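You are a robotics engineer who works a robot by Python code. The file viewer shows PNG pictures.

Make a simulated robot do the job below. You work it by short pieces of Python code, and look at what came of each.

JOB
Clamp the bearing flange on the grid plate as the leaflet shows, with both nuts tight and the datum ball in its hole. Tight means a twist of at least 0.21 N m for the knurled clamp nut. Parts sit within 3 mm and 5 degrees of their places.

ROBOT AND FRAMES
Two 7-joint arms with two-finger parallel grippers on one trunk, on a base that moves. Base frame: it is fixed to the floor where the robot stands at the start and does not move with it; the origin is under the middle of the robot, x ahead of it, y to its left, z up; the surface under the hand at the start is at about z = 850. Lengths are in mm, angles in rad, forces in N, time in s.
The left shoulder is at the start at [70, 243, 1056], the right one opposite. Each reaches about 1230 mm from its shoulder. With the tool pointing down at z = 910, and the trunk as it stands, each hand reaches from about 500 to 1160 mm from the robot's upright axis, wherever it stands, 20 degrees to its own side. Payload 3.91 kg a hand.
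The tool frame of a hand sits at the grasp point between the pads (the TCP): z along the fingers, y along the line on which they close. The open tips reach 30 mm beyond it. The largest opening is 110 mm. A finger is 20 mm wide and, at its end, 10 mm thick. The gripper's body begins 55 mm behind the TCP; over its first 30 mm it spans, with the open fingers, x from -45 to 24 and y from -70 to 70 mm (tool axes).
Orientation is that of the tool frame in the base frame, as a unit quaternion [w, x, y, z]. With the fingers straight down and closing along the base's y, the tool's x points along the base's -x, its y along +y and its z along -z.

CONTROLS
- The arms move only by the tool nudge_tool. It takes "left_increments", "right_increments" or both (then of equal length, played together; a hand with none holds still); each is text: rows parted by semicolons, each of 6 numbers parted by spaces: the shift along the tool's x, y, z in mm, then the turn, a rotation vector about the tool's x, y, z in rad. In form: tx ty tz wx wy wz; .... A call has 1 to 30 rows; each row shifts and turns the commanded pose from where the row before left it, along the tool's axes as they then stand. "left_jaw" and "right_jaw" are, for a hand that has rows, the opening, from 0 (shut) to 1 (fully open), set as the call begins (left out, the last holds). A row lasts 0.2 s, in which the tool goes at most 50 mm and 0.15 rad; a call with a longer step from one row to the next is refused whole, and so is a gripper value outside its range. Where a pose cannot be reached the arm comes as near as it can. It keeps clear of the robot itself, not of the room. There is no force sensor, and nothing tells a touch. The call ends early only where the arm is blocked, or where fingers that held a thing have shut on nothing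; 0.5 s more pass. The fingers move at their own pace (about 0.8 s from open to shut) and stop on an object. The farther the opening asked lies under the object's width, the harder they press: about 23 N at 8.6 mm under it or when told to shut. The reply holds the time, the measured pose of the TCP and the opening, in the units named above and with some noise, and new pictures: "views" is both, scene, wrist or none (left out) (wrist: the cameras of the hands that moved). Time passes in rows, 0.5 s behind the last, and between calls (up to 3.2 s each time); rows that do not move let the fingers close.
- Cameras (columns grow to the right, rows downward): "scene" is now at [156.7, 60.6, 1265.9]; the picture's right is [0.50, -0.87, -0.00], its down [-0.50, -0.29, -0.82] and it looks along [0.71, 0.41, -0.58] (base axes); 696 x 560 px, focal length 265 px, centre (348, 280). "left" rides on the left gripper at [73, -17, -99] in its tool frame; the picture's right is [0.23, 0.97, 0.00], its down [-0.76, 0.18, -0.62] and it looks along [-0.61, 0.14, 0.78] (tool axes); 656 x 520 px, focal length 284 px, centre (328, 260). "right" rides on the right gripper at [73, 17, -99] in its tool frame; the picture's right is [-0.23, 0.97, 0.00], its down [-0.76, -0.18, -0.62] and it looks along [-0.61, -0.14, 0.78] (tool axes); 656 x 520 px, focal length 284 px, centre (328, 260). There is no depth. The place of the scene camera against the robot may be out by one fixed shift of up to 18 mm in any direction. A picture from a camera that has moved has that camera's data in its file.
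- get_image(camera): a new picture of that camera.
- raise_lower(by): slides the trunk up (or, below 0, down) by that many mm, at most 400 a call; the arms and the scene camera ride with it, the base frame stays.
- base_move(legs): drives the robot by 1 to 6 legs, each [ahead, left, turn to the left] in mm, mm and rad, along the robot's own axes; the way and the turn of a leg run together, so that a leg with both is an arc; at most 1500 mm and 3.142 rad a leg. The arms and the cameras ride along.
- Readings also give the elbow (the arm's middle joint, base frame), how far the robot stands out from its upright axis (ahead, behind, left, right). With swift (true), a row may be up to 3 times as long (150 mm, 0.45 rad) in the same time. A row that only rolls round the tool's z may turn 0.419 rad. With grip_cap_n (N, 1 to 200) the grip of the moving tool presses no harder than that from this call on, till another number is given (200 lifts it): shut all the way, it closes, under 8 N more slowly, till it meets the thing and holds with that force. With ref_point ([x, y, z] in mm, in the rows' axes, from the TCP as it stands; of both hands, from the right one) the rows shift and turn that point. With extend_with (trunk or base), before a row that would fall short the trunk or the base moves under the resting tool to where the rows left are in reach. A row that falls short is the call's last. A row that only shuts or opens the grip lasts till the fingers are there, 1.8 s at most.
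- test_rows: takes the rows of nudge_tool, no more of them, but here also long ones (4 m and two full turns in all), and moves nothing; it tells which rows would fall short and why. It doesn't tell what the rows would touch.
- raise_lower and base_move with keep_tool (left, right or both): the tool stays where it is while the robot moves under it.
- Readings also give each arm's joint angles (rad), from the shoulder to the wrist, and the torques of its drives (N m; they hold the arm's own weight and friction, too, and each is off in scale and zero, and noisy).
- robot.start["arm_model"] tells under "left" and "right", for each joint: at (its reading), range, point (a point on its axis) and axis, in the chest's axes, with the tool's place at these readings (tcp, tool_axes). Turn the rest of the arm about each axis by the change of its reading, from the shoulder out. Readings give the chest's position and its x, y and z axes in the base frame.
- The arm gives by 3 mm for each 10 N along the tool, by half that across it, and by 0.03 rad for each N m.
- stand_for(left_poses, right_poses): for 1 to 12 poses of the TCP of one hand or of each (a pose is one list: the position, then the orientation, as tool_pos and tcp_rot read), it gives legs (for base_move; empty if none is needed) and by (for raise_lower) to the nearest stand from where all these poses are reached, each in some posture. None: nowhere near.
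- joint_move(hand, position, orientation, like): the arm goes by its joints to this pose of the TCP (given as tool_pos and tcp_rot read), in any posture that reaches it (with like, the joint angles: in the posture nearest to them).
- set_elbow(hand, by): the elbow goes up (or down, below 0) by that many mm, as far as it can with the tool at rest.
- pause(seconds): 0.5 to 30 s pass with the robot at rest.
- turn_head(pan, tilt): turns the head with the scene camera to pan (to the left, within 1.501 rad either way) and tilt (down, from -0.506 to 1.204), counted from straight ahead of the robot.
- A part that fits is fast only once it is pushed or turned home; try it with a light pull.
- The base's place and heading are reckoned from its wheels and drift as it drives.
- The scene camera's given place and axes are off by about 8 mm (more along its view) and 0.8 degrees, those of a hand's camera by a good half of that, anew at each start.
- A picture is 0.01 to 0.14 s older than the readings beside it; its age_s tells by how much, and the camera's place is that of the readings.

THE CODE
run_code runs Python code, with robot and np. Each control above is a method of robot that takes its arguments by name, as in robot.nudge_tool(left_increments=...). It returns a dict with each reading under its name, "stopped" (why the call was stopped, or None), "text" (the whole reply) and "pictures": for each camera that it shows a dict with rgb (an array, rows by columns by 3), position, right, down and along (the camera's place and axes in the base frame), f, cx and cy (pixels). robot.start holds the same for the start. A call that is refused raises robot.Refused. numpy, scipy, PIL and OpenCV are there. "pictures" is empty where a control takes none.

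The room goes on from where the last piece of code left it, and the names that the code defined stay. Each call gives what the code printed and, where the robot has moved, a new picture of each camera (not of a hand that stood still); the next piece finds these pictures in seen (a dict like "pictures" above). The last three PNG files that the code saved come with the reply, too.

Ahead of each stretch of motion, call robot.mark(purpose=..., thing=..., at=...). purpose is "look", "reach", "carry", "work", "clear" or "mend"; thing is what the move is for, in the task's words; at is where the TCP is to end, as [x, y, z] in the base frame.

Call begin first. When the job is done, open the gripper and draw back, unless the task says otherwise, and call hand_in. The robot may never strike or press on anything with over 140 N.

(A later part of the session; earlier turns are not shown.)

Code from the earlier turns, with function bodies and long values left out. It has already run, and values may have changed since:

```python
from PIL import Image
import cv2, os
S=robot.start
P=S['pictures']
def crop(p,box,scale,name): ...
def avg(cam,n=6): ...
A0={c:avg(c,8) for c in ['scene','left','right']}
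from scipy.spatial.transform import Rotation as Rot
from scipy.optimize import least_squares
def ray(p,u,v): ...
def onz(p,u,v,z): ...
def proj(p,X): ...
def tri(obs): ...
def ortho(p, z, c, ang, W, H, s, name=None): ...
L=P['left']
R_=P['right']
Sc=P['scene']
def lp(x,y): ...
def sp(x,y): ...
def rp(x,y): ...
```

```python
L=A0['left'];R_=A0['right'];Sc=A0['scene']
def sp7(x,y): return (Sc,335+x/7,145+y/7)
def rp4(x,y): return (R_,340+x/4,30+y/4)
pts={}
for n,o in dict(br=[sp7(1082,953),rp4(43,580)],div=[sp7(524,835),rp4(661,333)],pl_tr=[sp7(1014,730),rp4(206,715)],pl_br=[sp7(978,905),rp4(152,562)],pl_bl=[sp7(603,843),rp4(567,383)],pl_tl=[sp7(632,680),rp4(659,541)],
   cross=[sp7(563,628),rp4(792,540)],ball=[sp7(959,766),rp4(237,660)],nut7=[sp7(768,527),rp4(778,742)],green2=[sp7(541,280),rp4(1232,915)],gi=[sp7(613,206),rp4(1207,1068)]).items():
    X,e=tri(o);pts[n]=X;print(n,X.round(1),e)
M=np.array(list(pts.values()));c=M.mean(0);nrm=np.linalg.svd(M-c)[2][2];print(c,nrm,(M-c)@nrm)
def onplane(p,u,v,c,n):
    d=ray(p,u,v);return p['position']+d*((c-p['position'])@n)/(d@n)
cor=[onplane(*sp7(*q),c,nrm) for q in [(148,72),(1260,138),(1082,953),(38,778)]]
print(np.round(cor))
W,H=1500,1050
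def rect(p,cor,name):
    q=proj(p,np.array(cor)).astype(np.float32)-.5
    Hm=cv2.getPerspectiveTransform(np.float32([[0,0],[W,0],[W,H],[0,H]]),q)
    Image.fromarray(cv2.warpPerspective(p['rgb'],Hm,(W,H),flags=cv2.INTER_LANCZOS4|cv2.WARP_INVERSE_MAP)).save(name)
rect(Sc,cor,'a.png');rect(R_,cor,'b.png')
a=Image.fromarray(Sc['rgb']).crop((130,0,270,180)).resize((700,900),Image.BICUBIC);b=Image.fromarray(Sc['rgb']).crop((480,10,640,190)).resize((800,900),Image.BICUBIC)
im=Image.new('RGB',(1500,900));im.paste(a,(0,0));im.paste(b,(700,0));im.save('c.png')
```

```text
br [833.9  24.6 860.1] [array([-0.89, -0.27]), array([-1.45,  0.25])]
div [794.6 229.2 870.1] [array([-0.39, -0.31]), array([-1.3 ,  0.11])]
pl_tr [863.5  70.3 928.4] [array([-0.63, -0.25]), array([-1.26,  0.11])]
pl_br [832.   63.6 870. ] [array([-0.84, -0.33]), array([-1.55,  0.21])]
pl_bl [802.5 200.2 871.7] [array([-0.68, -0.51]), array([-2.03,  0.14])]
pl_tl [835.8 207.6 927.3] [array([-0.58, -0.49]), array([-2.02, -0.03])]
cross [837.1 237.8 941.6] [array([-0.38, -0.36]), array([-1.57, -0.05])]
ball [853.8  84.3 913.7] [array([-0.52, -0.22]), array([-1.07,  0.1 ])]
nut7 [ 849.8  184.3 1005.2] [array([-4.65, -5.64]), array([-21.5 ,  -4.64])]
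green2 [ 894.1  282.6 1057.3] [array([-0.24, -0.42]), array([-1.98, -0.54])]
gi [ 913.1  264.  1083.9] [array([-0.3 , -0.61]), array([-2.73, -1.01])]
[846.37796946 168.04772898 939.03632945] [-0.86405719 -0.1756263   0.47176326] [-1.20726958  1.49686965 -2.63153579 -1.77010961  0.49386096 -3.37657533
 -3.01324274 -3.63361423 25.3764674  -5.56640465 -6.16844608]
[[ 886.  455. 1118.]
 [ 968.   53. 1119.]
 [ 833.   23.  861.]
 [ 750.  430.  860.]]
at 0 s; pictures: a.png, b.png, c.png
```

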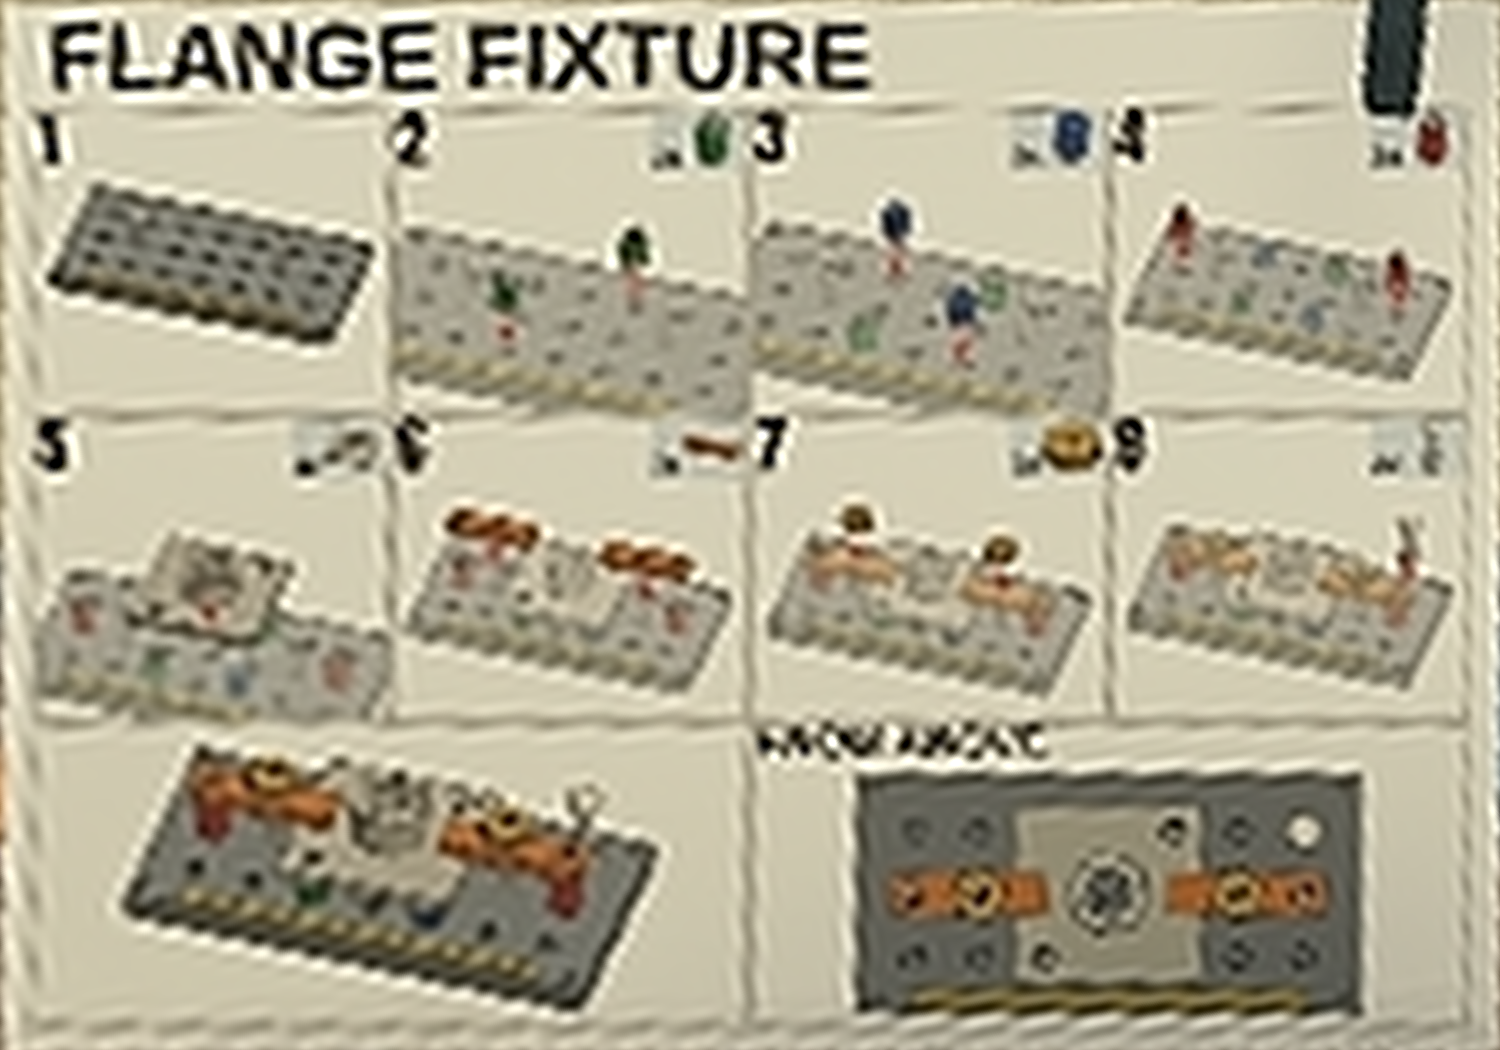

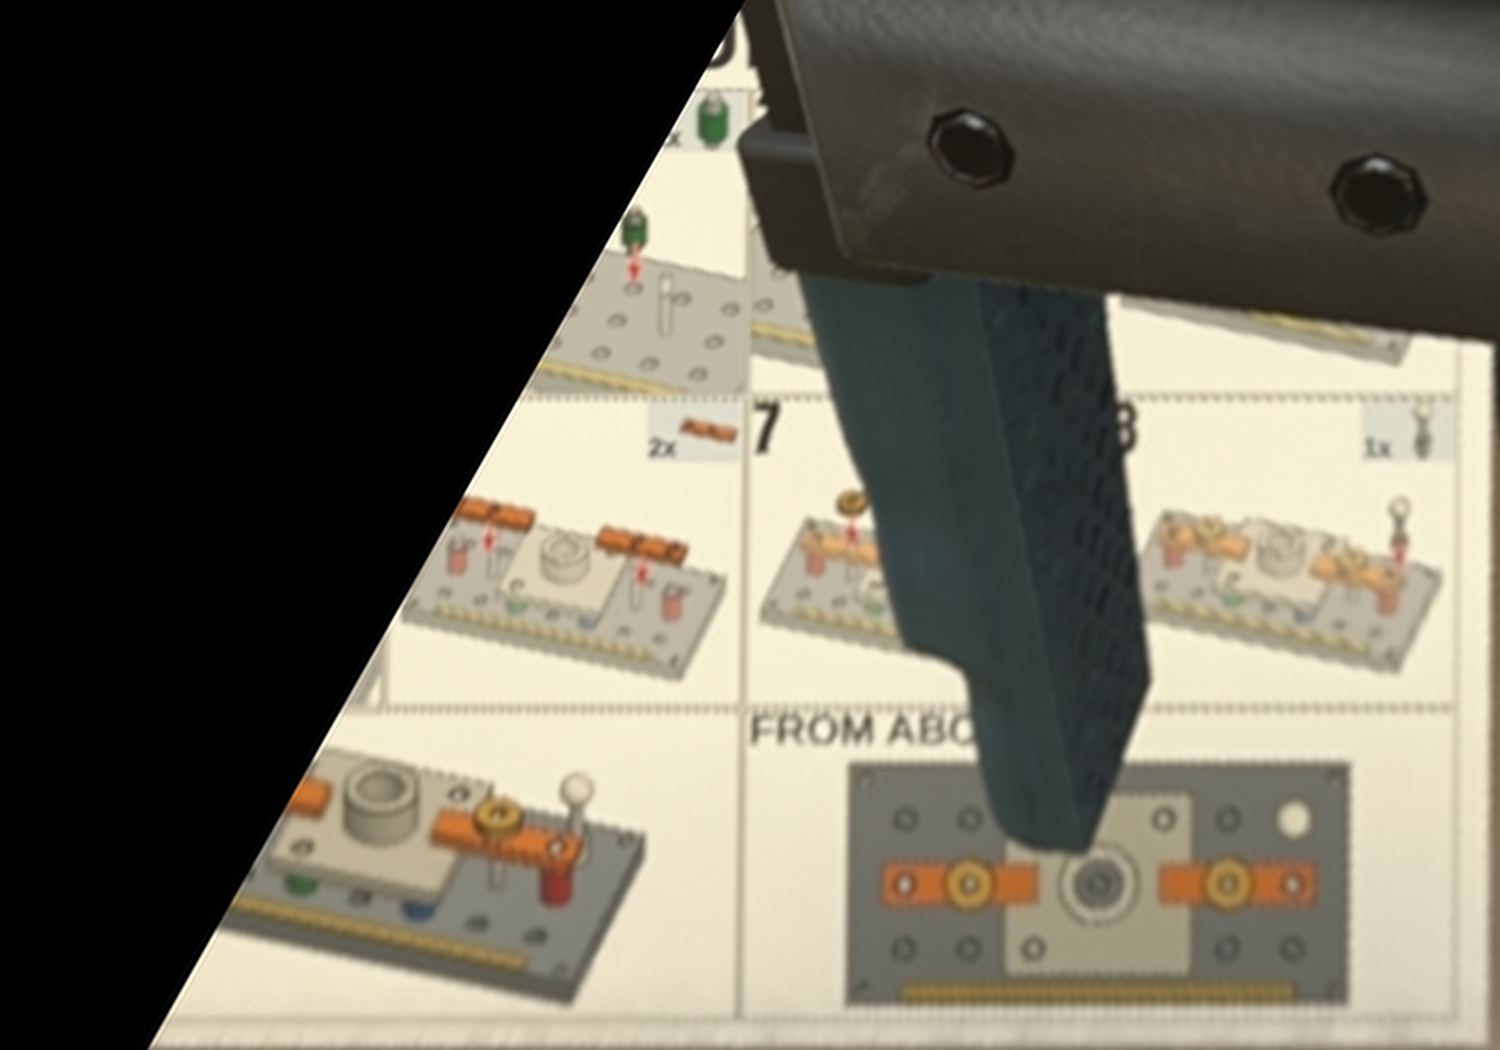

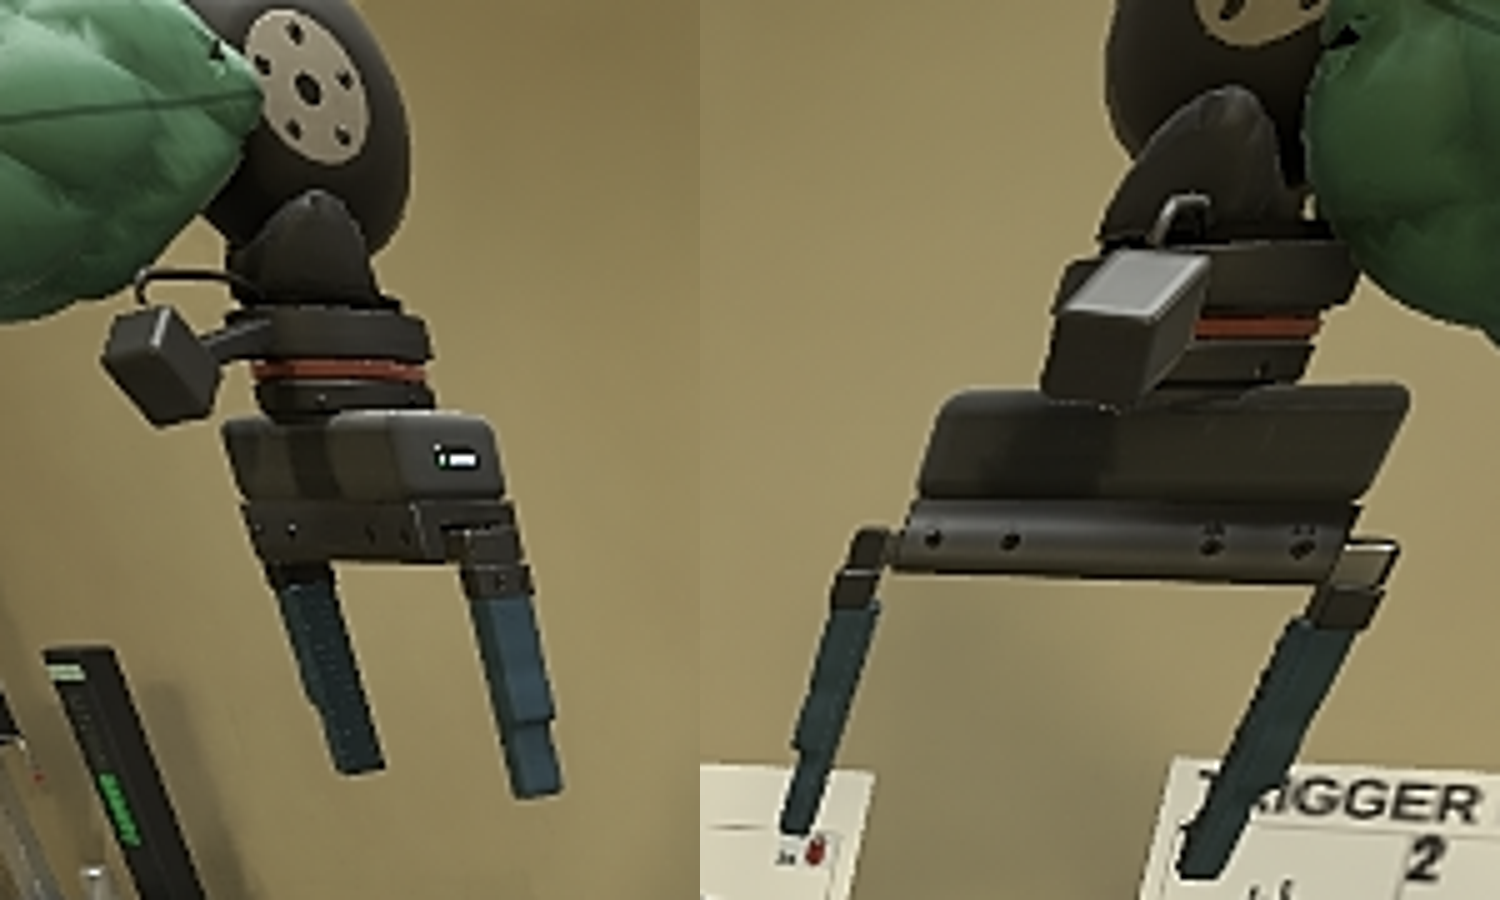

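```python
from scipy import ndimage as ndi
PL=dict(c=np.array([651.5,358.,866.]),yaw=0.197,pitch=36.)
def ab(a,b,h=0,PL=None):
    PL=PL or globals()['PL'];y=PL['yaw']
    return PL['c']+np.array([a*np.cos(y)-b*np.sin(y),a*np.sin(y)+b*np.cos(y),h])
def toab(X):
    d=np.asarray(X)-PL['c'];y=PL['yaw']
    return np.array([d[0]*np.cos(y)+d[1]*np.sin(y),-d[0]*np.sin(y)+d[1]*np.cos(y),d[2]])
HOLES=[(i,j) for i in(-1,0,1) for j in range(-3,4) if not(i==0 and abs(j)==2)]
def samp(img,q):
    return ndi.map_coordinates(img,[q[...,1]-.5,q[...,0]-.5],order=1,mode='nearest')
def circ_fit(p,X,r,chan=None,sign=1,dr=3.,it=3,angs=None,full=False):
    # fit a level circle near X; sign=+1: brighter outside
    img=p['rgb'].astype(float).mean(2) if chan is None else chan(p['rgb'].astype(float))
    X=np.array(X,float);th=np.linspace(0,2*np.pi,48,endpoint=False) if angs is None else np.asarray(angs)
    D=np.stack([np.cos(th),np.sin(th),0*th],1)
    for k in range(it):
        rr=np.linspace(max(r-dr,.3),r+dr,61)
        q=proj(p,X+D[:,None,:]*rr[None,:,None])
        if q.min()<1 or q[...,0].max()>img.shape[1]-1 or q[...,1].max()>img.shape[0]-1: return None
        v=samp(img,q)*sign
        g=ndi.gaussian_filter1d(v,4,axis=1,order=1,mode='nearest')
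        m=g.max(1,keepdims=True);w=np.clip(g-0.5*m,0,None)+1e-9
        re=(w*rr).sum(1)/w.sum(1);con=v[:,-6:].mean(1)-v[:,:6].mean(1)
        E=X[:2]+D[:,:2]*re[:,None]
        s=least_squares(lambda t:np.linalg.norm(E-t[:2],axis=1)-t[2],[X[0],X[1],r],loss='soft_l1',f_scale=0.15)
        X[:2]=s.x[:2];r=s.x[2]
        if not(0.5<r<60): return None
    return dict(X=X,r=r,rms=float(np.sqrt(np.mean(s.fun**2))),con=float(np.min(con)),uv=proj(p,X),E=E)
def find_holes(p,verbose=False,rms=.3):
    out={}
    for h in HOLES:
        X=ab(h[0]*PL['pitch'],h[1]*PL['pitch'])
        if (X-p['position'])@p['along']<20: continue
        f=circ_fit(p,X,5.3,dr=3.2,it=4)
        if f is None: continue
        if verbose: print(h,(f['X']-X).round(2),round(f['r'],2),round(f['rms'],2),round(f['con']))
        if f['rms']<rms and f['con']>40 and 4.3<f['r']<6.3: out[h]=f['uv']
    return out
hl=find_holes(L,True);hr=find_holes(R_,True)
def q2R(q): return Rot.from_quat([q[1],q[2],q[3],q[0]]).as_matrix()
def R2q(R):
    q=Rot.from_matrix(R).as_quat();return [q[3],q[0],q[1],q[2]]
def Rdown(yaw): return Rot.from_euler('z',yaw).as_matrix()@np.diag([-1.,1,-1])
for h in('left','right'):
    p=P[h];Rc=np.stack([p['right'],p['down'],p['along']],1)
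    print(h,S[h+'_tool_pos'],S[h+'_tcp_rot']);print(Rdown(0).T@Rc)
crop(L,(255,40,385,230),6,'a.png');crop(Sc,(215,220,325,290),12,'b.png')
```

```text
(-1, -3) [-1.49  1.22  0.  ] 4.98 0.32 134
(-1, -2) [-1.37  1.05  0.  ] 5.15 0.22 137
(-1, -1) [-1.52  1.05  0.  ] 5.04 0.19 141
(-1, 0) [-1.47  0.85  0.  ] 5.12 0.3 144
(-1, 1) [-1.67  1.17  0.  ] 5.07 0.1 144
(-1, 2) [-1.78  1.19  0.  ] 5.27 0.13 123
(-1, 3) [-1.87  1.26  0.  ] 5.28 0.09 120
(0, -3) [-1.2   0.92  0.  ] 5.04 0.49 83
(0, -1) [-1.5   1.01  0.  ] 5.0 0.17 127
(0, 0) [-1.45  0.97  0.  ] 5.0 0.3 135
(0, 1) [-1.44  0.92  0.  ] 5.07 0.21 138
(0, 3) [-1.71  1.36  0.  ] 5.25 0.15 118
(1, -3) [-1.22  0.95  0.  ] 4.88 0.25 118
(1, -2) [-1.25  0.79  0.  ] 4.99 0.19 120
(1, -1) [-1.11  0.89  0.  ] 4.96 0.29 126
(1, 0) [-1.22  0.73  0.  ] 4.97 0.25 131
(1, 1) [-1.28  0.97  0.  ] 4.9 0.24 134
(1, 2) [-1.31  1.18  0.  ] 5.03 0.14 128
(1, 3) [-1.62  1.24  0.  ] 5.1 0.1 108
(1, -3) [-0.65  0.64  0.  ] 5.22 0.13 118
left [566.3, 633.7, 1179.0] [0.0, -0.001, 1.0, 0.0]
[[ 2.260e-01 -7.624e-01 -6.064e-01]
 [ 9.741e-01  1.772e-01  1.403e-01]
 [ 6.000e-04 -6.224e-01  7.827e-01]]
right [740.7, 14.8, 1166.3] [0.001, 0.0, 1.0, -0.001]
[[-0.227  -0.7617 -0.6069]
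 [ 0.9738 -0.1767 -0.1425]
 [ 0.0013 -0.6233  0.782 ]]
at 0 s; pictures: a.png, b.png
```

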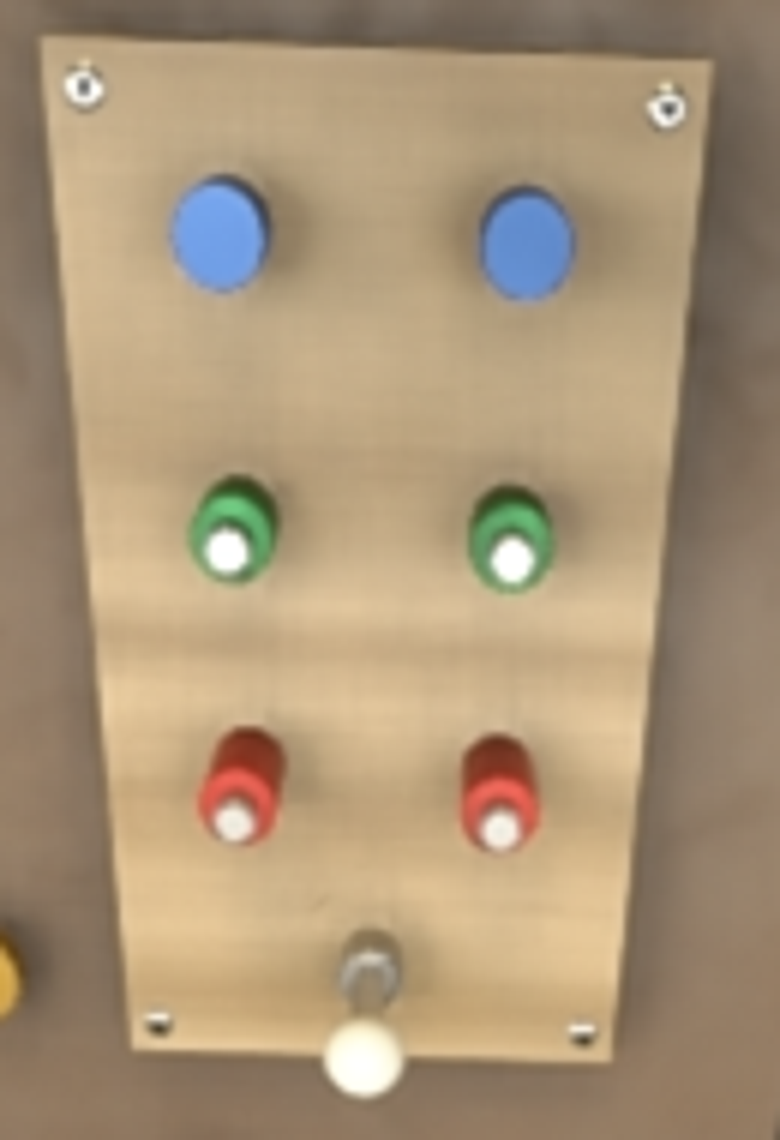

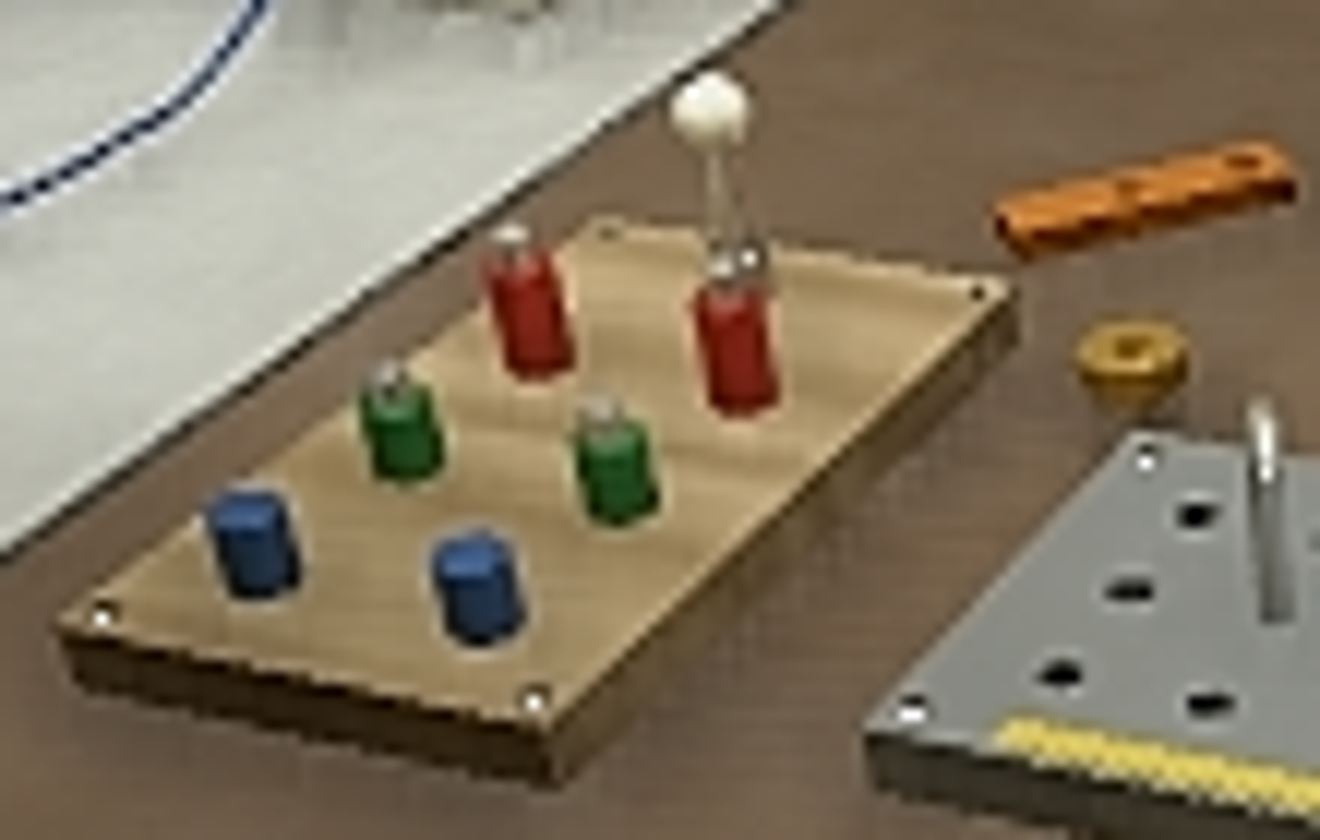

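```python
PL['c']=PL['c']+[-1.45,1.05,0]
def cam_adj(p,d):
    q=dict(p);Rr=Rot.from_rotvec(d[3:6]).as_matrix()
    q['position']=p['position']+d[:3]
    for k in('right','down','along'): q[k]=Rr@p[k]
    return q
# scene camera: dark blobs
g=Sc['rgb'].astype(float).mean(2)
Hs=cv2.getPerspectiveTransform(np.float32([[1,3],[-1,3],[-1,-3],[1,-3]]),np.float32([sp(*q)[1:] for q in[(459,231),(414,285),(733,347),(757,285)]]))
so=[]
for h in HOLES:
    if h in[(1,-2),(1,2)]: continue
    u,v=cv2.perspectiveTransform(np.float32([[h]]),Hs)[0,0];i,j=int(v),int(u)
    w=g[i-2:i+3,j-3:j+4];w=np.clip(np.percentile(w,70)-w-15,0,None);yy,xx=np.mgrid[i-2:i+3,j-3:j+4]
    so.append((ab(h[0]*36,h[1]*36),[(w*xx).sum()/w.sum()+.5,(w*yy).sum()/w.sum()+.5]))
XX=np.array([s[0] for s in so]);UU=np.array([s[1] for s in so])
s=least_squares(lambda d:np.r_[(proj(cam_adj(Sc,d),XX)-UU).ravel()/.2,d[:3]/10,d[3:]/.014],np.zeros(6));print(s.x.round(4),np.std(s.fun[:-6])*.2)
SCD=s.x;Sc2=cam_adj(Sc,SCD)
def l6(x,y): return (L,255+x/6,40+y/6)
def s12(x,y): return (Sc2,215+x/12,220+y/12)
def s4(x,y): return (Sc2,200+x/4,205+y/4)
E0={}
for n,o in dict(blueR=[l6(218,235),s12(472,555)],blueL=[l6(527,243),s12(245,510)],greenR=[l6(227,550),s12(600,405)],greenL=[l6(512,560),s12(388,370)],redR=[l6(233,822),s12(722,266)],redL=[l6(500,830),s12(510,233)],ball=[l6(364,1057),s12(710,108)],
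   s1=[l6(84,87),s12(535,695)],s2=[l6(667,107),s12(103,612)],s3=[l6(158,1024),s12(978,292)],s4=[l6(583,1034),s12(606,232)],nut=[lp(872,604),s12(1131,350)],studL=[lp(524,376),s12(1259,405)],
   st1a=[lp(992,771),s12(1128,186)],st1b=[lp(949,809),s12(1243,161)],nut2=[rp(131,294),s4(1147,399)],fh1=[rp(232,46),s4(1042,436)],fh2=[rp(530,160),s4(910,342)],boss=[rp(402,101),s4(983,350)]).items():
    X,e=tri(o);E0[n]=X;print(n,X.round(1),toab(X).round(1),e)
for q in[(815,850),(824,897),(783,793),(828,792),(748,897),(706,743)]: X=onz(*lp(*q),860 if q[0]>760 else 850);print(q,X.round(1),toab(X).round(1))
for q in [(148,72),(38,778)]: print(toab(onplane(Sc2,335+q[0]/7,145+q[1]/7,c,nrm)).round())
```

```text
[-7.9614e+00  1.1174e+00 -5.6469e+00  6.7000e-03 -4.7000e-03  1.1000e-03] 0.06924683267660107
blueR [543.7 582.5 885.4] [-60.5 239.9  19.4] [array([-0.42,  0.59]), array([-0.32,  0.12])]
blueL [531.4 641.4 886. ] [-61.1 300.1  20. ] [array([-0.52,  0.64]), array([-0.36,  0.1 ])]
greenR [597.6 593.7 894.4] [ -5.5 240.4  28.4] [array([-0.1 ,  0.17]), array([-0.11,  0.04])]
greenL [586.6 652.8 892.9] [ -4.7 300.5  26.9] [array([-0.28,  0.35]), array([-0.21,  0.07])]
redR [652.4 604.3 903.8] [ 50.3 240.1  37.8] [array([-0.12,  0.19]), array([-0.12,  0.06])]
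redL [640.4 664.  903.6] [ 50.2 300.9  37.6] [array([-0.02,  0.06]), array([-0.05,  0.02])]
ball [695.4 644.3 920.4] [100.3 270.8  54.4] [array([ 0.04, -0.01]), array([-0.01, -0.  ])]
s1 [527.7 551.9 867.5] [-82.2 213.1   1.5] [array([-0.45,  0.67]), array([-0.35,  0.13])]
s2 [504.8 663.9 866.3] [-8.280e+01  3.274e+02  3.000e-01] [array([-0.3 ,  0.38]), array([-0.22,  0.04])]
s3 [729.5 592.2 865.3] [123.6 213.1  -0.7] [array([-0.03,  0.09]), array([-0.06,  0.03])]
s4 [706.3 705.2 865.6] [122.9 328.4  -0.4] [array([-0.06,  0.09]), array([-0.07,  0.03])]
nut [728.  540.  862.5] [111.9 162.2  -3.5] [array([ 0.08, -0.04]), array([ 0.01, -0.02])]
studL [635.4 430.  921.2] [-0.5 72.4 55.2] [array([-0.16,  0.24]), array([-0.13,  0.09])]
st1a [813.6 605.9 858.6] [208.7 210.1  -7.4] [array([0.02, 0.03]), array([-0.03,  0.01])]
st1b [844.2 586.7 858.6] [235.  185.2  -7.4] [array([0.04, 0.  ]), array([-0.02, -0.  ])]
nut2 [714.3  20.5 862.1] [  -3.2 -344.6   -3.9] [array([ 0.78, -0.11]), array([0.43, 0.14])]
fh1 [657.8  66.3 857. ] [ -49.7 -288.6   -9. ] [array([ 1.22, -0.23]), array([0.58, 0.25])]
fh2 [708.  156.2 856.4] [  17.1 -210.2   -9.6] [array([ 0.54, -0.05]), array([0.19, 0.13])]
boss [682.2 110.6 884.7] [ -17.1 -249.9   18.7] [array([ 0.77, -0.11]), array([0.3 , 0.17])]
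(815, 850) [889.2 517.3 860. ] [265.5 108.4  -6. ]
(824, 897) [924.8 523.2 860. ] [301.6 107.2  -6. ]
(783, 793) [852.1 499.8 860. ] [225.7  98.5  -6. ]
(828, 792) [846.  523.1 860. ] [224.3 122.5  -6. ]
(748, 897) [945.4 477.2 850. ] [312.7  58.  -16. ]
(706, 743) [835.9 457.7 850. ] [201.6  60.4 -16. ]
[249.  54. 251.]
[110.  57.  -9.]
at 0 s; pictures: none, as the robot has not moved
```

```python
import time
MOUNT={'left':np.array([73,-17,-99.]),'right':np.array([73,17,-99.])}
CMD={h:[np.array(S[h+'_tool_pos'],float),Rdown(0)] for h in('left','right')}
LOG=[];LAST={'r':S};VIEWS=[dict(hand='left',p=L,r=S,tag='start'),dict(hand='right',p=R_,r=S,tag='start')]
def plan(hand,wps,v=42.,w=0.13,acc=14.,blend=25.,vend=None,start=None):
    st=start or CMD[hand]
    Ps=[st[0]];Rs=[st[1]]
    for wp in wps:
        Ps.append(np.array(wp[0],float));Rs.append(Rs[-1] if wp[1] is None else wp[1])
    Ps=np.array(Ps);n=len(Ps)
    Q=[Rot.from_matrix(x).as_quat() for x in Rs]
    for i in range(1,n):
        if Q[i]@Q[i-1]<0: Q[i]=-Q[i]
    K=2*v/w;Z=np.c_[Ps,np.array(Q)*K]
    seg=np.linalg.norm(np.diff(Z,axis=0),axis=1)+1e-9;segp=np.linalg.norm(np.diff(Ps,axis=0),axis=1)+1e-9
    pts=[Z[0]]
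    def line(a,b): pts.extend(a+(b-a)*t for t in np.linspace(0,1,60)[1:])
    bl=blend if hasattr(blend,'__len__') else [blend]*n
    for i in range(1,n-1):
        f0=min(bl[i-1]/segp[i-1],.5 if i>1 else .9);f1=min(bl[i-1]/segp[i],.5 if i<n-2 else .9)
        a=Z[i]+(Z[i-1]-Z[i])*f0;b=Z[i]+(Z[i+1]-Z[i])*f1
        line(pts[-1],a);pts.extend((1-t)**2*a+2*t*(1-t)*Z[i]+t*t*b for t in np.linspace(0,1,30)[1:])
    line(pts[-1],Z[-1]);pts=np.array(pts)
    qs=pts[:,3:]/np.linalg.norm(pts[:,3:],axis=1,keepdims=True)
    ds=np.maximum(np.linalg.norm(np.diff(pts[:,:3],axis=0),axis=1),np.linalg.norm(np.diff(qs,axis=0),axis=1)*K)+1e-9
    s=np.r_[0,np.cumsum(ds)];T=s[-1]
    N=1
    while True:
        k=np.arange(N);prof=np.minimum(np.minimum(acc*(k+.7),acc*(N-k-.5)),v)
        if prof.sum()>=T: break
        N+=1
    ss=np.cumsum(prof)/prof.sum()*T
    out=[]
    for x in ss:
        z=np.array([np.interp(x,s,pts[:,j]) for j in range(7)])
        out.append((z[:3],Rot.from_quat(z[3:]/np.linalg.norm(z[3:])).as_matrix()))
    return out
def rows_of(hand,poses,start=None):
    p,Rm=start or CMD[hand];rows=[]
    for p2,R2 in poses:
        t=Rm.T@(p2-p);wv=Rot.from_matrix(Rm.T@R2).as_rotvec()
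        rows.append(' '.join(['%.3f'%x for x in t]+['%.5f'%x for x in wv]));p,Rm=p2,R2
    return '; '.join(rows)
def report(r,hand):
    e=np.array(r[hand+'_tool_pos'])-CMD[hand][0];er=Rot.from_matrix(q2R(r[hand+'_tcp_rot'])@CMD[hand][1].T).as_rotvec()
    print(hand,'t',r['t'],'stop',r['stopped'],'pos',r[hand+'_tool_pos'],'err',e.round(1),er.round(3),'open',r[hand+'_opening'],'\n  q',r[hand+'_joint angles'],'tq',r[hand+'_joint torques'])
def run(hand,poses,jaw=None,views='wrist',tag='',cap=None,quiet=False):
    for i in range(0,len(poses),30):
        ch=poses[i:i+30];kw={hand+'_increments':rows_of(hand,ch)}
        if jaw is not None and i==0: kw[hand+'_jaw']=float(np.clip(jaw/110,0,1))
        if cap is not None and i==0: kw['grip_cap_n']=cap
        if views and i+30>=len(poses): kw['views']=views
        r=robot.nudge_tool(**kw);CMD[hand]=[ch[-1][0].copy(),ch[-1][1].copy()];LAST['r']=r
        LOG.append(dict(hand=hand,r=r,cmd=list(CMD[hand]),tag=tag))
        if r['stopped']: print(r['text']);report(r,hand);raise RuntimeError('stopped')
    if not quiet: report(r,hand)
    if hand in r['pictures']: VIEWS.append(dict(hand=hand,p=r['pictures'][hand],r=r,tag=tag,cmd=list(CMD[hand])))
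    return r
def go(hand,wps,jaw=None,views='wrist',tag='',cap=None,quiet=False,**k): return run(hand,plan(hand,wps,**k),jaw,views,tag,cap,quiet)
def grip(hand,jaw,views='wrist',tag='',cap=None,quiet=False): return run(hand,[tuple(CMD[hand])],jaw,views,tag,cap,quiet)
RY=Rdown(PL['yaw'])
tg=ab(-5.2,240.3,100)
pp=plan('left',[(tg,RY)]);print(len(pp),robot.test_rows(left_increments=rows_of('left',pp))['text'])
robot.mark(purpose='reach',thing='first green locating pin',at=list(ab(-5.2,240.3,34)))
r=run('left',pp,jaw=36,tag='above g1');print(r['text']);print({k:v for k,v in r['pictures']['left'].items() if k!='rgb'})
```

```text
9 every row is in reach
left t 2.9 stop None pos [595.0, 591.9, 967.3] err [-2.9 -1.8  1.3] [-0.002  0.002 -0.003] open 35.8 
  q [-0.072, 1.854, 0.086, 1.99, 1.831, -1.461, 0.621] tq [19.44, 41.61, 17.99, 0.44, 0.79, -1.22, 0.64]
t: 2.9
left_tool_pos: [595.0, 591.9, 967.3]
left_tcp_rot: [-0.001, -0.097, 0.995, -0.001]
left_opening: 35.8
left_joint angles: [-0.072, 1.854, 0.086, 1.99, 1.831, -1.461, 0.621]
left_joint torques: [19.44, 41.61, 17.99, 0.44, 0.79, -1.22, 0.64]
left_elbow: [116.7, 757.7, 1206.2]
right_tool_pos: [740.4, 14.5, 1166.4]
right_tcp_rot: [0.0, 0.0, 1.0, -0.001]
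right_opening: 110.0
right_joint angles: [1.71, 0.386, -1.166, 1.628, -1.407, 2.012, -1.836]
right_joint torques: [49.82, -1.14, 23.02, 2.17, 0.69, -0.08, -0.15]
right_elbow: [575.9, -413.9, 1142.9]
left joints allow a turn about the tool's z of: [3.665, -2.793]
trunk travel left (down, up): [-501.0, 439.0]
robot x, y, heading: [0.7, -1.8, 0.001]
stands out: [796.0, 270.0, 857.0, 501.0]
chest position: [9.0, 4.5, 1054.8]
chest axes: [[1.0, -0.0001, -0.0082], [0.0, 1.0, -0.0037], [0.0082, 0.0037, 1.0]]
head pan, tilt: [0.524, 0.607]
{'position': array([ 527.1,  560.2, 1066.5]), 'right': array([-4.093e-01,  9.124e-01, -7.000e-04]), 'down': array([0.7144, 0.3209, 0.6218]), 'along': array([ 0.5675,  0.254 , -0.7831]), 'f': 284.5, 'cx': 328.0, 'cy': 260.0, 'age_s': 0.036}
at 3 s; pictures: scene, left
```

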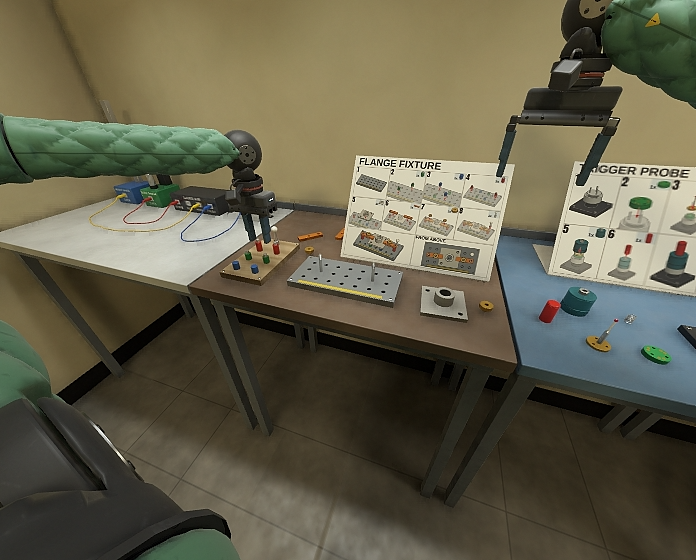

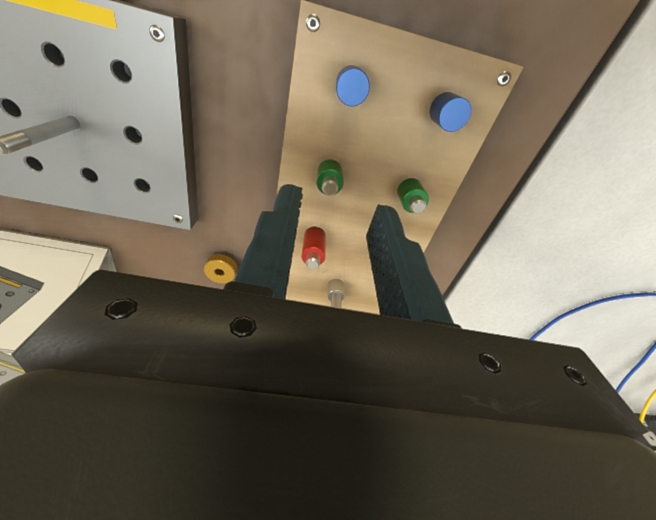

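```python
print({k:v for k,v in seen['left'].items() if k!='rgb'})
V1=avg('left',4);print({k:v for k,v in V1.items() if k not in('rgb','r')});print(V1['r'].keys())
h1=find_holes(V1,True)
RM={'left':np.array([[.2268,-.7617,-.6069],[.9739,.1774,.1413],[0,-.6231,.7821]]),'right':np.array([[-.2268,-.7617,-.6069],[.9739,-.1774,-.1413],[0,-.6231,.7821]])}
for h in RM: RM[h]=Rot.from_matrix(RM[h]).as_matrix()
def tcp_of(p,hand):
    Rc=np.stack([p['right'],p['down'],p['along']],1);Rt=Rot.from_matrix(Rc@RM[hand].T).as_matrix()
    return p['position']-Rt@MOUNT[hand],Rt
print(tcp_of(V1,'left')[0],tcp_of(r['pictures']['left'],'left')[0],tcp_of(L,'left')[0],tcp_of(R_,'right')[0])
crop(V1,(215,140,475,340),5,'a.png');crop(V1,(0,0,240,300),4,'b.png')
a=Image.fromarray(L['rgb']).crop((130,150,240,260)).resize((770,770),Image.BICUBIC);b=Image.fromarray(L['rgb']).crop((415,205,525,315)).resize((770,770),Image.BICUBIC)
im=Image.new('RGB',(1540,770));im.paste(a,(0,0));im.paste(b,(770,0));im.point(lambda x:255*(x/255)**.6).save('c.png')
```

```text
{'position': array([ 527.1,  560.2, 1066.5]), 'right': array([-4.093e-01,  9.124e-01, -7.000e-04]), 'down': array([0.7144, 0.3209, 0.6218]), 'along': array([ 0.5675,  0.254 , -0.7831]), 'f': 284.5, 'cx': 328.0, 'cy': 260.0, 'age_s': 0.036}
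{'position': array([ 527.1,  560.2, 1066.5]), 'right': array([-4.093e-01,  9.124e-01, -7.000e-04]), 'down': array([0.7144, 0.3209, 0.6218]), 'along': array([ 0.5675,  0.254 , -0.7831]), 'f': 284.5, 'cx': 328.0, 'cy': 260.0, 'age_s': 0.036}
dict_keys(['stopped', 'text', 'taken', 'pictures'])
(-1, 2) [-0.85 -2.07  0.  ] 5.33 0.17 123
(-1, 3) [-0.88 -1.91  0.  ] 5.54 0.15 119
(0, 3) [-0.52 -1.9   0.  ] 5.34 0.12 120
(1, 1) [-0.01 -1.97  0.  ] 4.99 0.14 119
(1, 2) [ 0.2  -1.96  0.  ] 5.25 0.16 120
(1, 3) [ 0.17 -1.99  0.  ] 5.28 0.2 122
[595.36112283 590.74928993 967.37301077] [595.36112283 590.74928993 967.37301077] [ 565.73520389  632.36842232 1178.32976046] [ 740.49242881   14.55177662 1166.81998297]
at 3 s; pictures: a.png, b.png, c.png
```

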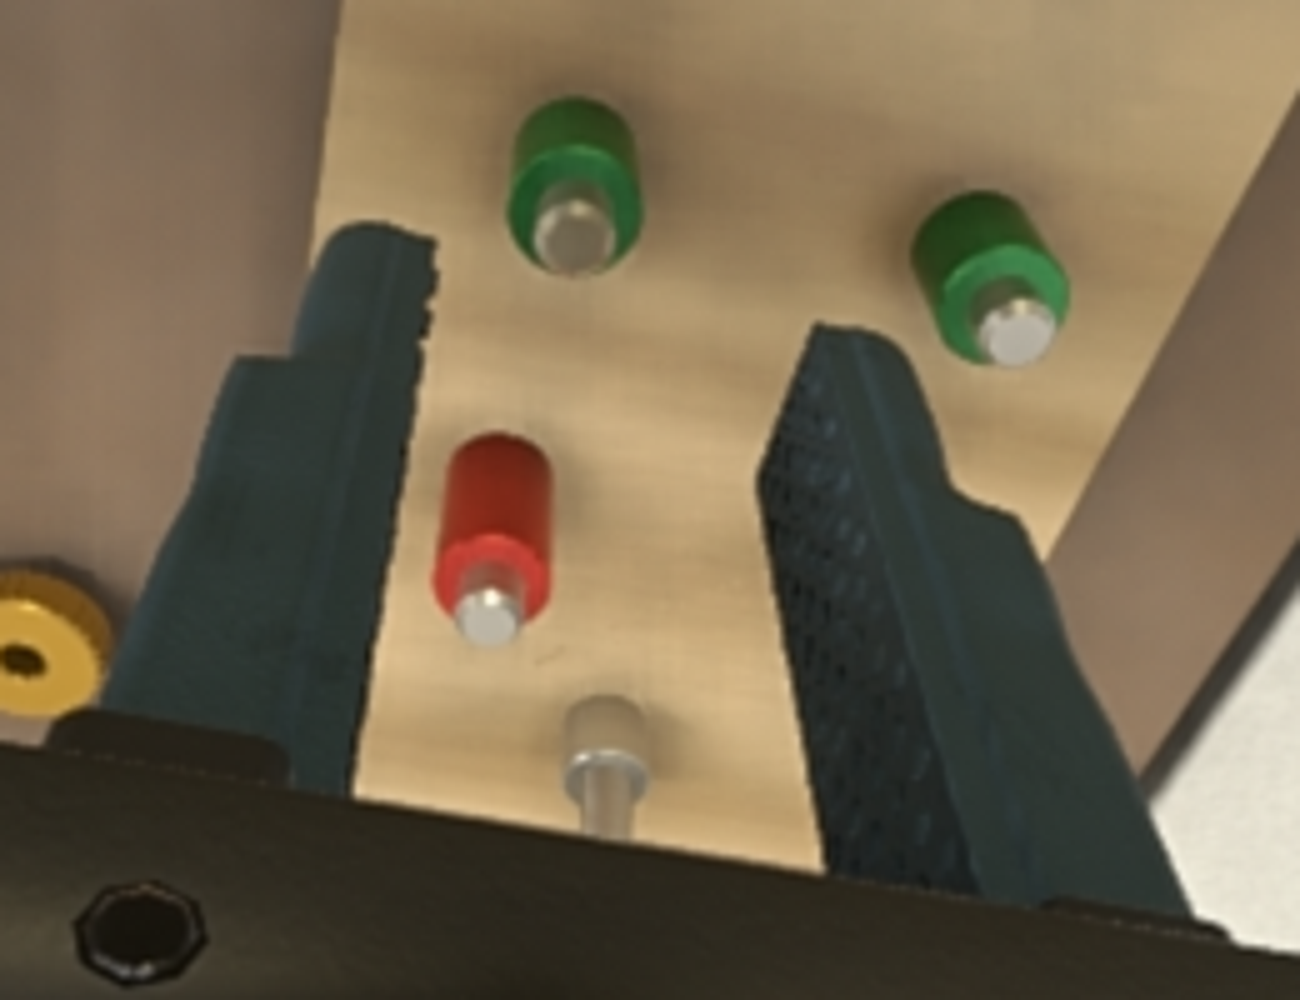

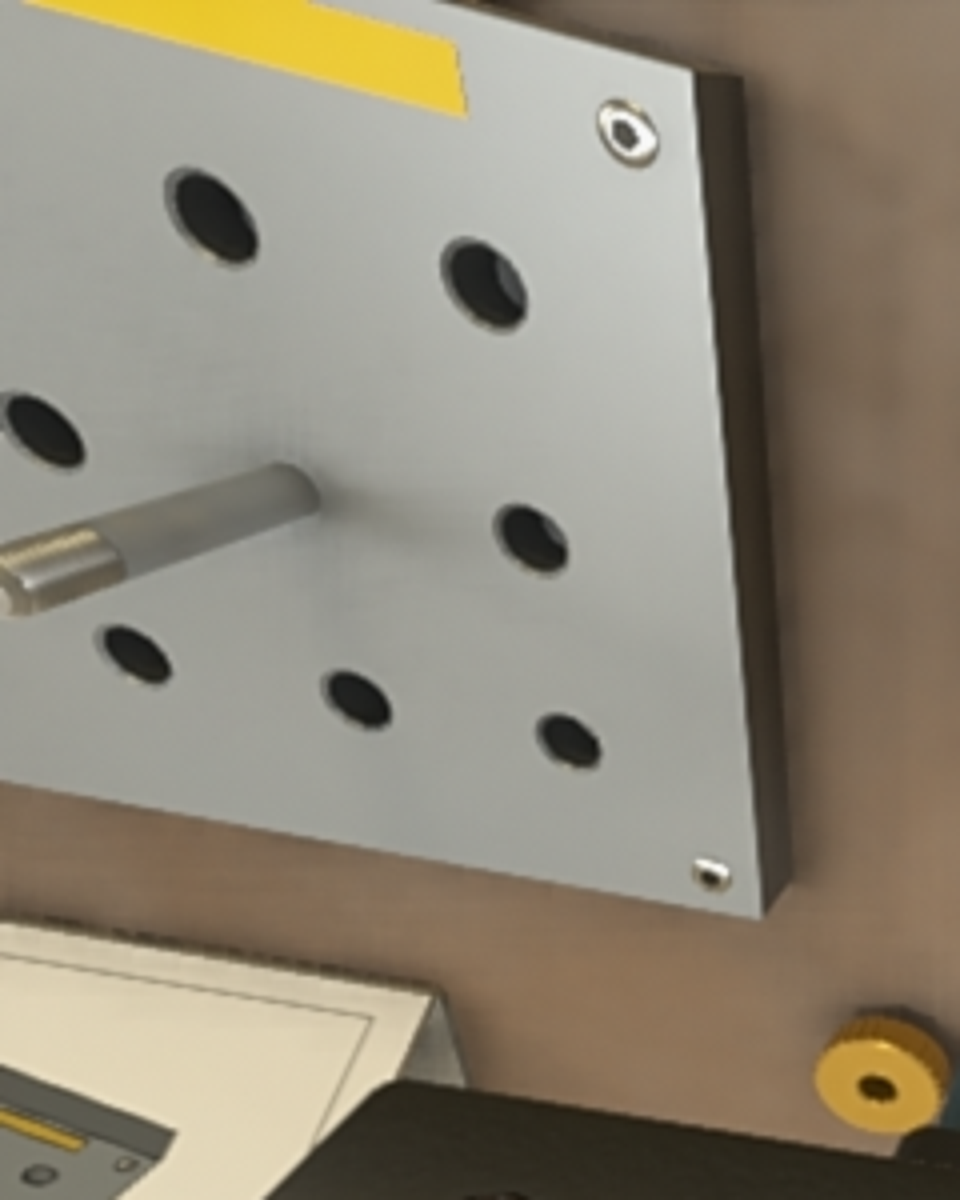

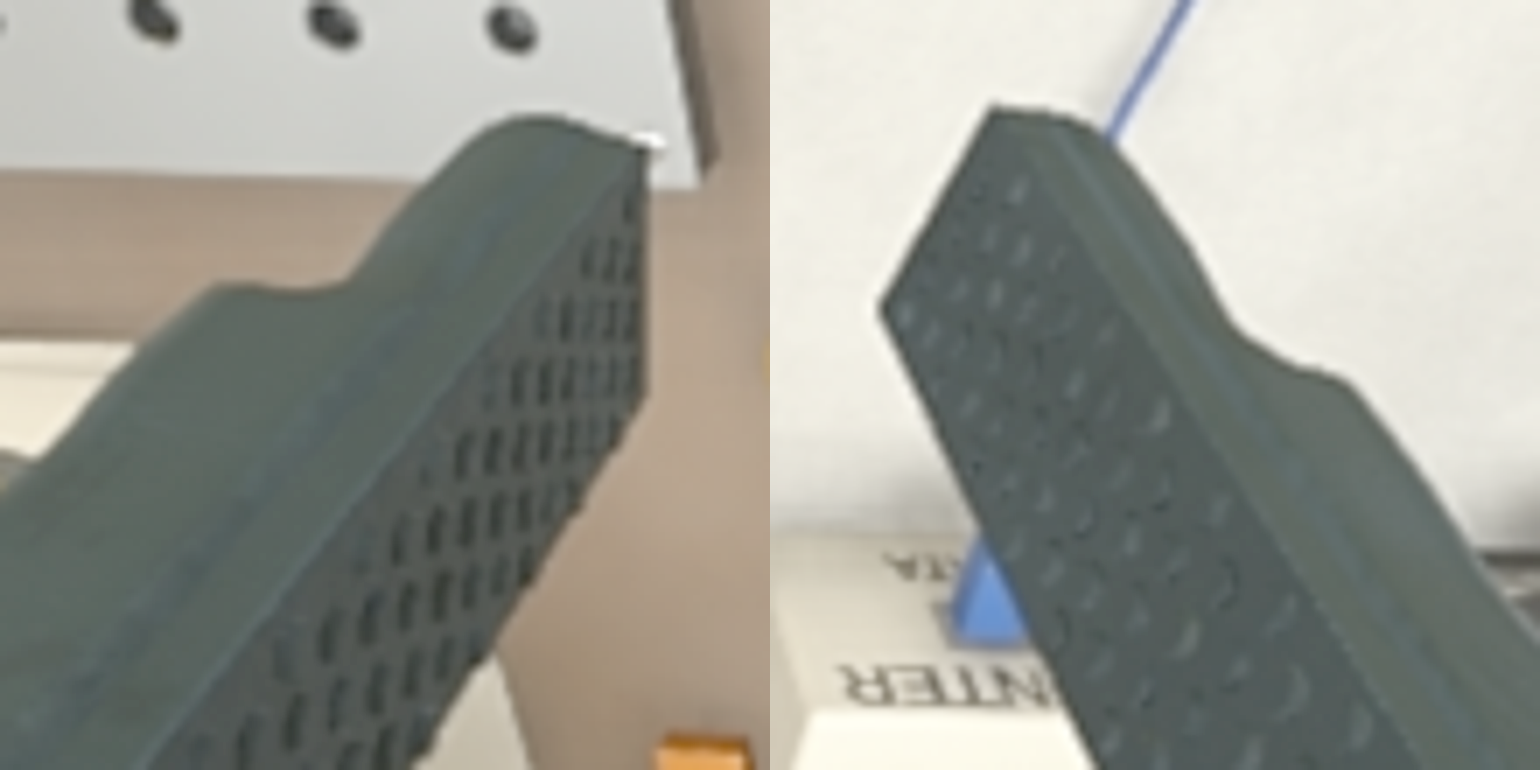

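```python
VIEWS[2]['p']=V1
VIEWS[0]['holes']=hl;VIEWS[1]['holes']=hr;VIEWS[2]['holes']=h1
FING={'left':[((1,-55),(130+646/7,150+148/7)),((-1,-55),(130+647/7,150+400/7)),((1,55),(415+(990-770)/7,205+104/7)),((-1,55),(415+(877-770)/7,205+310/7)),
  ((1,-18),(215+437/5,140+238/5)),((1,18),(215+815/5,140+321/5)),((-1,18),(215+755/5,140+480/5))],'right':[]}
def v1(x,y): return (215+x/5,140+y/5)
VIEWS[0]['pts']=dict(greenR=l6(227,550)[1:],greenL=l6(512,560)[1:],redR=l6(233,822)[1:],s1=l6(84,87)[1:],s2=l6(667,107)[1:],nut=lp(872,604)[1:],p1=lp(710,159)[1:],c1=l6(41,36)[1:],c2=l6(713,61)[1:])
VIEWS[2]['pts']=dict(greenR=v1(574,238),greenL=v1(1017,335),redR=v1(489,619),nut=(877/4,1087/4),p1=(625/4,134/4),s1=(313.2,22.5),s2=(504,78.7))
blue=lambda a:a[...,2]-a[...,0]
for i in(0,2):
    for n,b in(('blueR',240),('blueL',300)):
        f=circ_fit(VIEWS[i]['p'],ab(-60.5,b,20),9,chan=lambda a:a[...,2],sign=-1,it=5);print(n,toab(f['X']).round(1),f['r'],f['rms']);VIEWS[i]['pts'][n]=f['uv']
HE={'left':np.zeros(6),'right':np.zeros(6)};PTS={}
def camT(hand,he=None):
    he=HE[hand] if he is None else he
    Rc=Rot.from_rotvec(he[3:]).as_matrix()@RM[hand]
    return dict(position=MOUNT[hand]+he[:3],right=Rc[:,0],down=Rc[:,1],along=Rc[:,2],f=284.5,cx=328.,cy=260.)
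def tool(V,d=None):
    if 'tcp0' not in V: V['tcp0']=tcp_of(V['p'],V['hand'])
    t,Rt=V['tcp0'];d=V.get('d',np.zeros(6)) if d is None else d
    return t+d[:3],Rot.from_rotvec(d[3:]).as_matrix()@Rt
def cam(V,he=None,d=None):
    t,Rt=tool(V,d);c=camT(V['hand'],he)
    return dict(position=t+Rt@c['position'],right=Rt@c['right'],down=Rt@c['down'],along=Rt@c['along'],f=284.5,cx=328.,cy=260.,rgb=V['p']['rgb'])
def BA(sp_=.25,sr_=.001,verbose=True,maxv=40):
    Vs=[V for V in VIEWS if V.get('holes') or V.get('pts')]
    if len(Vs)>maxv: Vs=Vs[:4]+Vs[-(maxv-4):]
    cnt={}
    for V in Vs:
        for n,uv in V.get('pts',{}).items(): cnt.setdefault(n,[]).append((cam(V),*uv))
    names=[n for n in cnt if len(cnt[n])>1]
    x0=np.r_[HE['left'],HE['right'],PL['c'],PL['yaw'],PL['pitch'],10.,0.,np.ravel([tri(cnt[n])[0] for n in names]),np.ravel([V.get('d',np.zeros(6)) for V in Vs])]
    o=19+3*len(names)
    def res(x,show=False):
        he={'left':x[:6],'right':x[6:12]};pl=dict(c=x[12:15],yaw=x[15],pitch=x[16]);out=[x[0:3]/3,x[3:6]/.006,x[6:9]/3,x[9:12]/.006,[(x[16]-36)/.03,(x[17]-10)/.5,x[18]/.4]]
        for h in FING:
            if FING[h]:
                e=proj(camT(h,he[h]),[[s*x[17],y+np.sign(y)*x[18],30] for (s,y),uv in FING[h]])-[uv for _,uv in FING[h]];out.append(e.ravel()/.4)
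                if show: print('fing',h,e.round(1).tolist())
        for k,V in enumerate(Vs):
            d=x[o+6*k:o+6*k+6];c_=cam(V,he[V['hand']],d);out+=[d[:3]/sp_,d[3:]/sr_];e=e2=np.zeros(1)
            if V.get('holes'):
                e=proj(c_,[ab(h[0]*x[16],h[1]*x[16],0,pl) for h in V['holes']])-list(V['holes'].values());out.append(e.ravel()/.15)
            ns=[n for n in V.get('pts',{}) if n in names]
            if ns:
                e2=proj(c_,[x[19+3*names.index(n):22+3*names.index(n)] for n in ns])-[V['pts'][n] for n in ns];out.append(e2.ravel()/.3)
            if show and (verbose>1 or k>=len(Vs)-4): print(V['tag'],d[:3].round(2),d[3:].round(4),'rms',np.std(e).round(2),np.std(e2).round(2))
        return np.concatenate(out)
    s=least_squares(res,x0,loss='soft_l1',f_scale=2,x_scale='jac',max_nfev=25);x=s.x
    HE['left']=x[:6];HE['right']=x[6:12];PL.update(c=x[12:15],yaw=x[15],pitch=x[16])
    for i,n in enumerate(names): PTS[n]=x[19+3*i:22+3*i]
    for k,V in enumerate(Vs): V['d']=x[o+6*k:o+6*k+6]
    if verbose:
        res(x,True);sd=np.sqrt(np.diag(np.linalg.inv(s.jac.T@s.jac)))
        print('HE',x[:12].round(4),'\nsd',sd[:12].round(4),'\nPL',PL,sd[12:16].round(3),x[17:19])
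np.set_printoptions(suppress=True,linewidth=200)
BA()
for n in PTS: print(n,PTS[n].round(1),toab(PTS[n]).round(1))
```

```text
blueR [-60.8 240.6  20. ] 8.535127588149539 0.20324685192180147
blueL [-61.  300.8  20. ] 8.375237291288142 0.20841385900604173
blueR [-61.8 239.6  20. ] 8.607859366436848 0.0610882113079102
blueL [-61.9 300.8  20. ] 8.709499145480441 0.11987647548369917
fing left [[0.3, 0.1], [0.2, 0.9], [-0.6, -0.9], [-1.1, -0.7], [-1.5, 0.4], [0.4, 0.3], [0.5, 0.2]]
start [-0.1   0.29  0.09] [ 0.0006  0.0014 -0.0004] rms 0.09 0.31
start [ 0.01 -0.   -0.  ] [-0. -0. -0.] rms 0.0 0.0
above g1 [-0.37  0.94 -0.1 ] [-0.0003  0.001  -0.0003] rms 0.24 0.06
HE [-3.0259 -2.8073 -0.5771  0.002  -0.0005  0.0032  0.1286  0.0302  0.0642 -0.     -0.0009 -0.0004] 
sd [0.556  0.3393 0.906  0.0016 0.0017 0.0024 2.1299 2.3493 2.7993 0.0045 0.005  0.0057] 
PL {'c': array([650.98479115, 356.6930865 , 869.22762011]), 'yaw': np.float64(0.19534862176528475), 'pitch': np.float64(35.92656014030411)} [0.892 0.628 1.093 0.003] [9.83261574 1.76776637]
greenR [599.5 590.5 897.3] [ -5.2 239.4  28.1]
greenL [587.7 649.2 898.2] [ -5.3 299.2  29. ]
redR [653.  601.1 908.5] [ 49.4 239.3  39.3]
s1 [529.2 549.3 870.4] [-82.1 212.6   1.2]
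s2 [507.2 660.6 870.8] [-82.  326.1   1.5]
nut [727.5 536.6 868.8] [110.  161.7  -0.4]
p1 [564.6 480.8 887.6] [-60.7 138.5  18.3]
blueR [545.6 580.  889.1] [-60.1 239.5  19.9]
blueL [533.9 638.7 889.9] [-60.1 299.4  20.7]
at 3 s; pictures: none, as the robot has not moved
```

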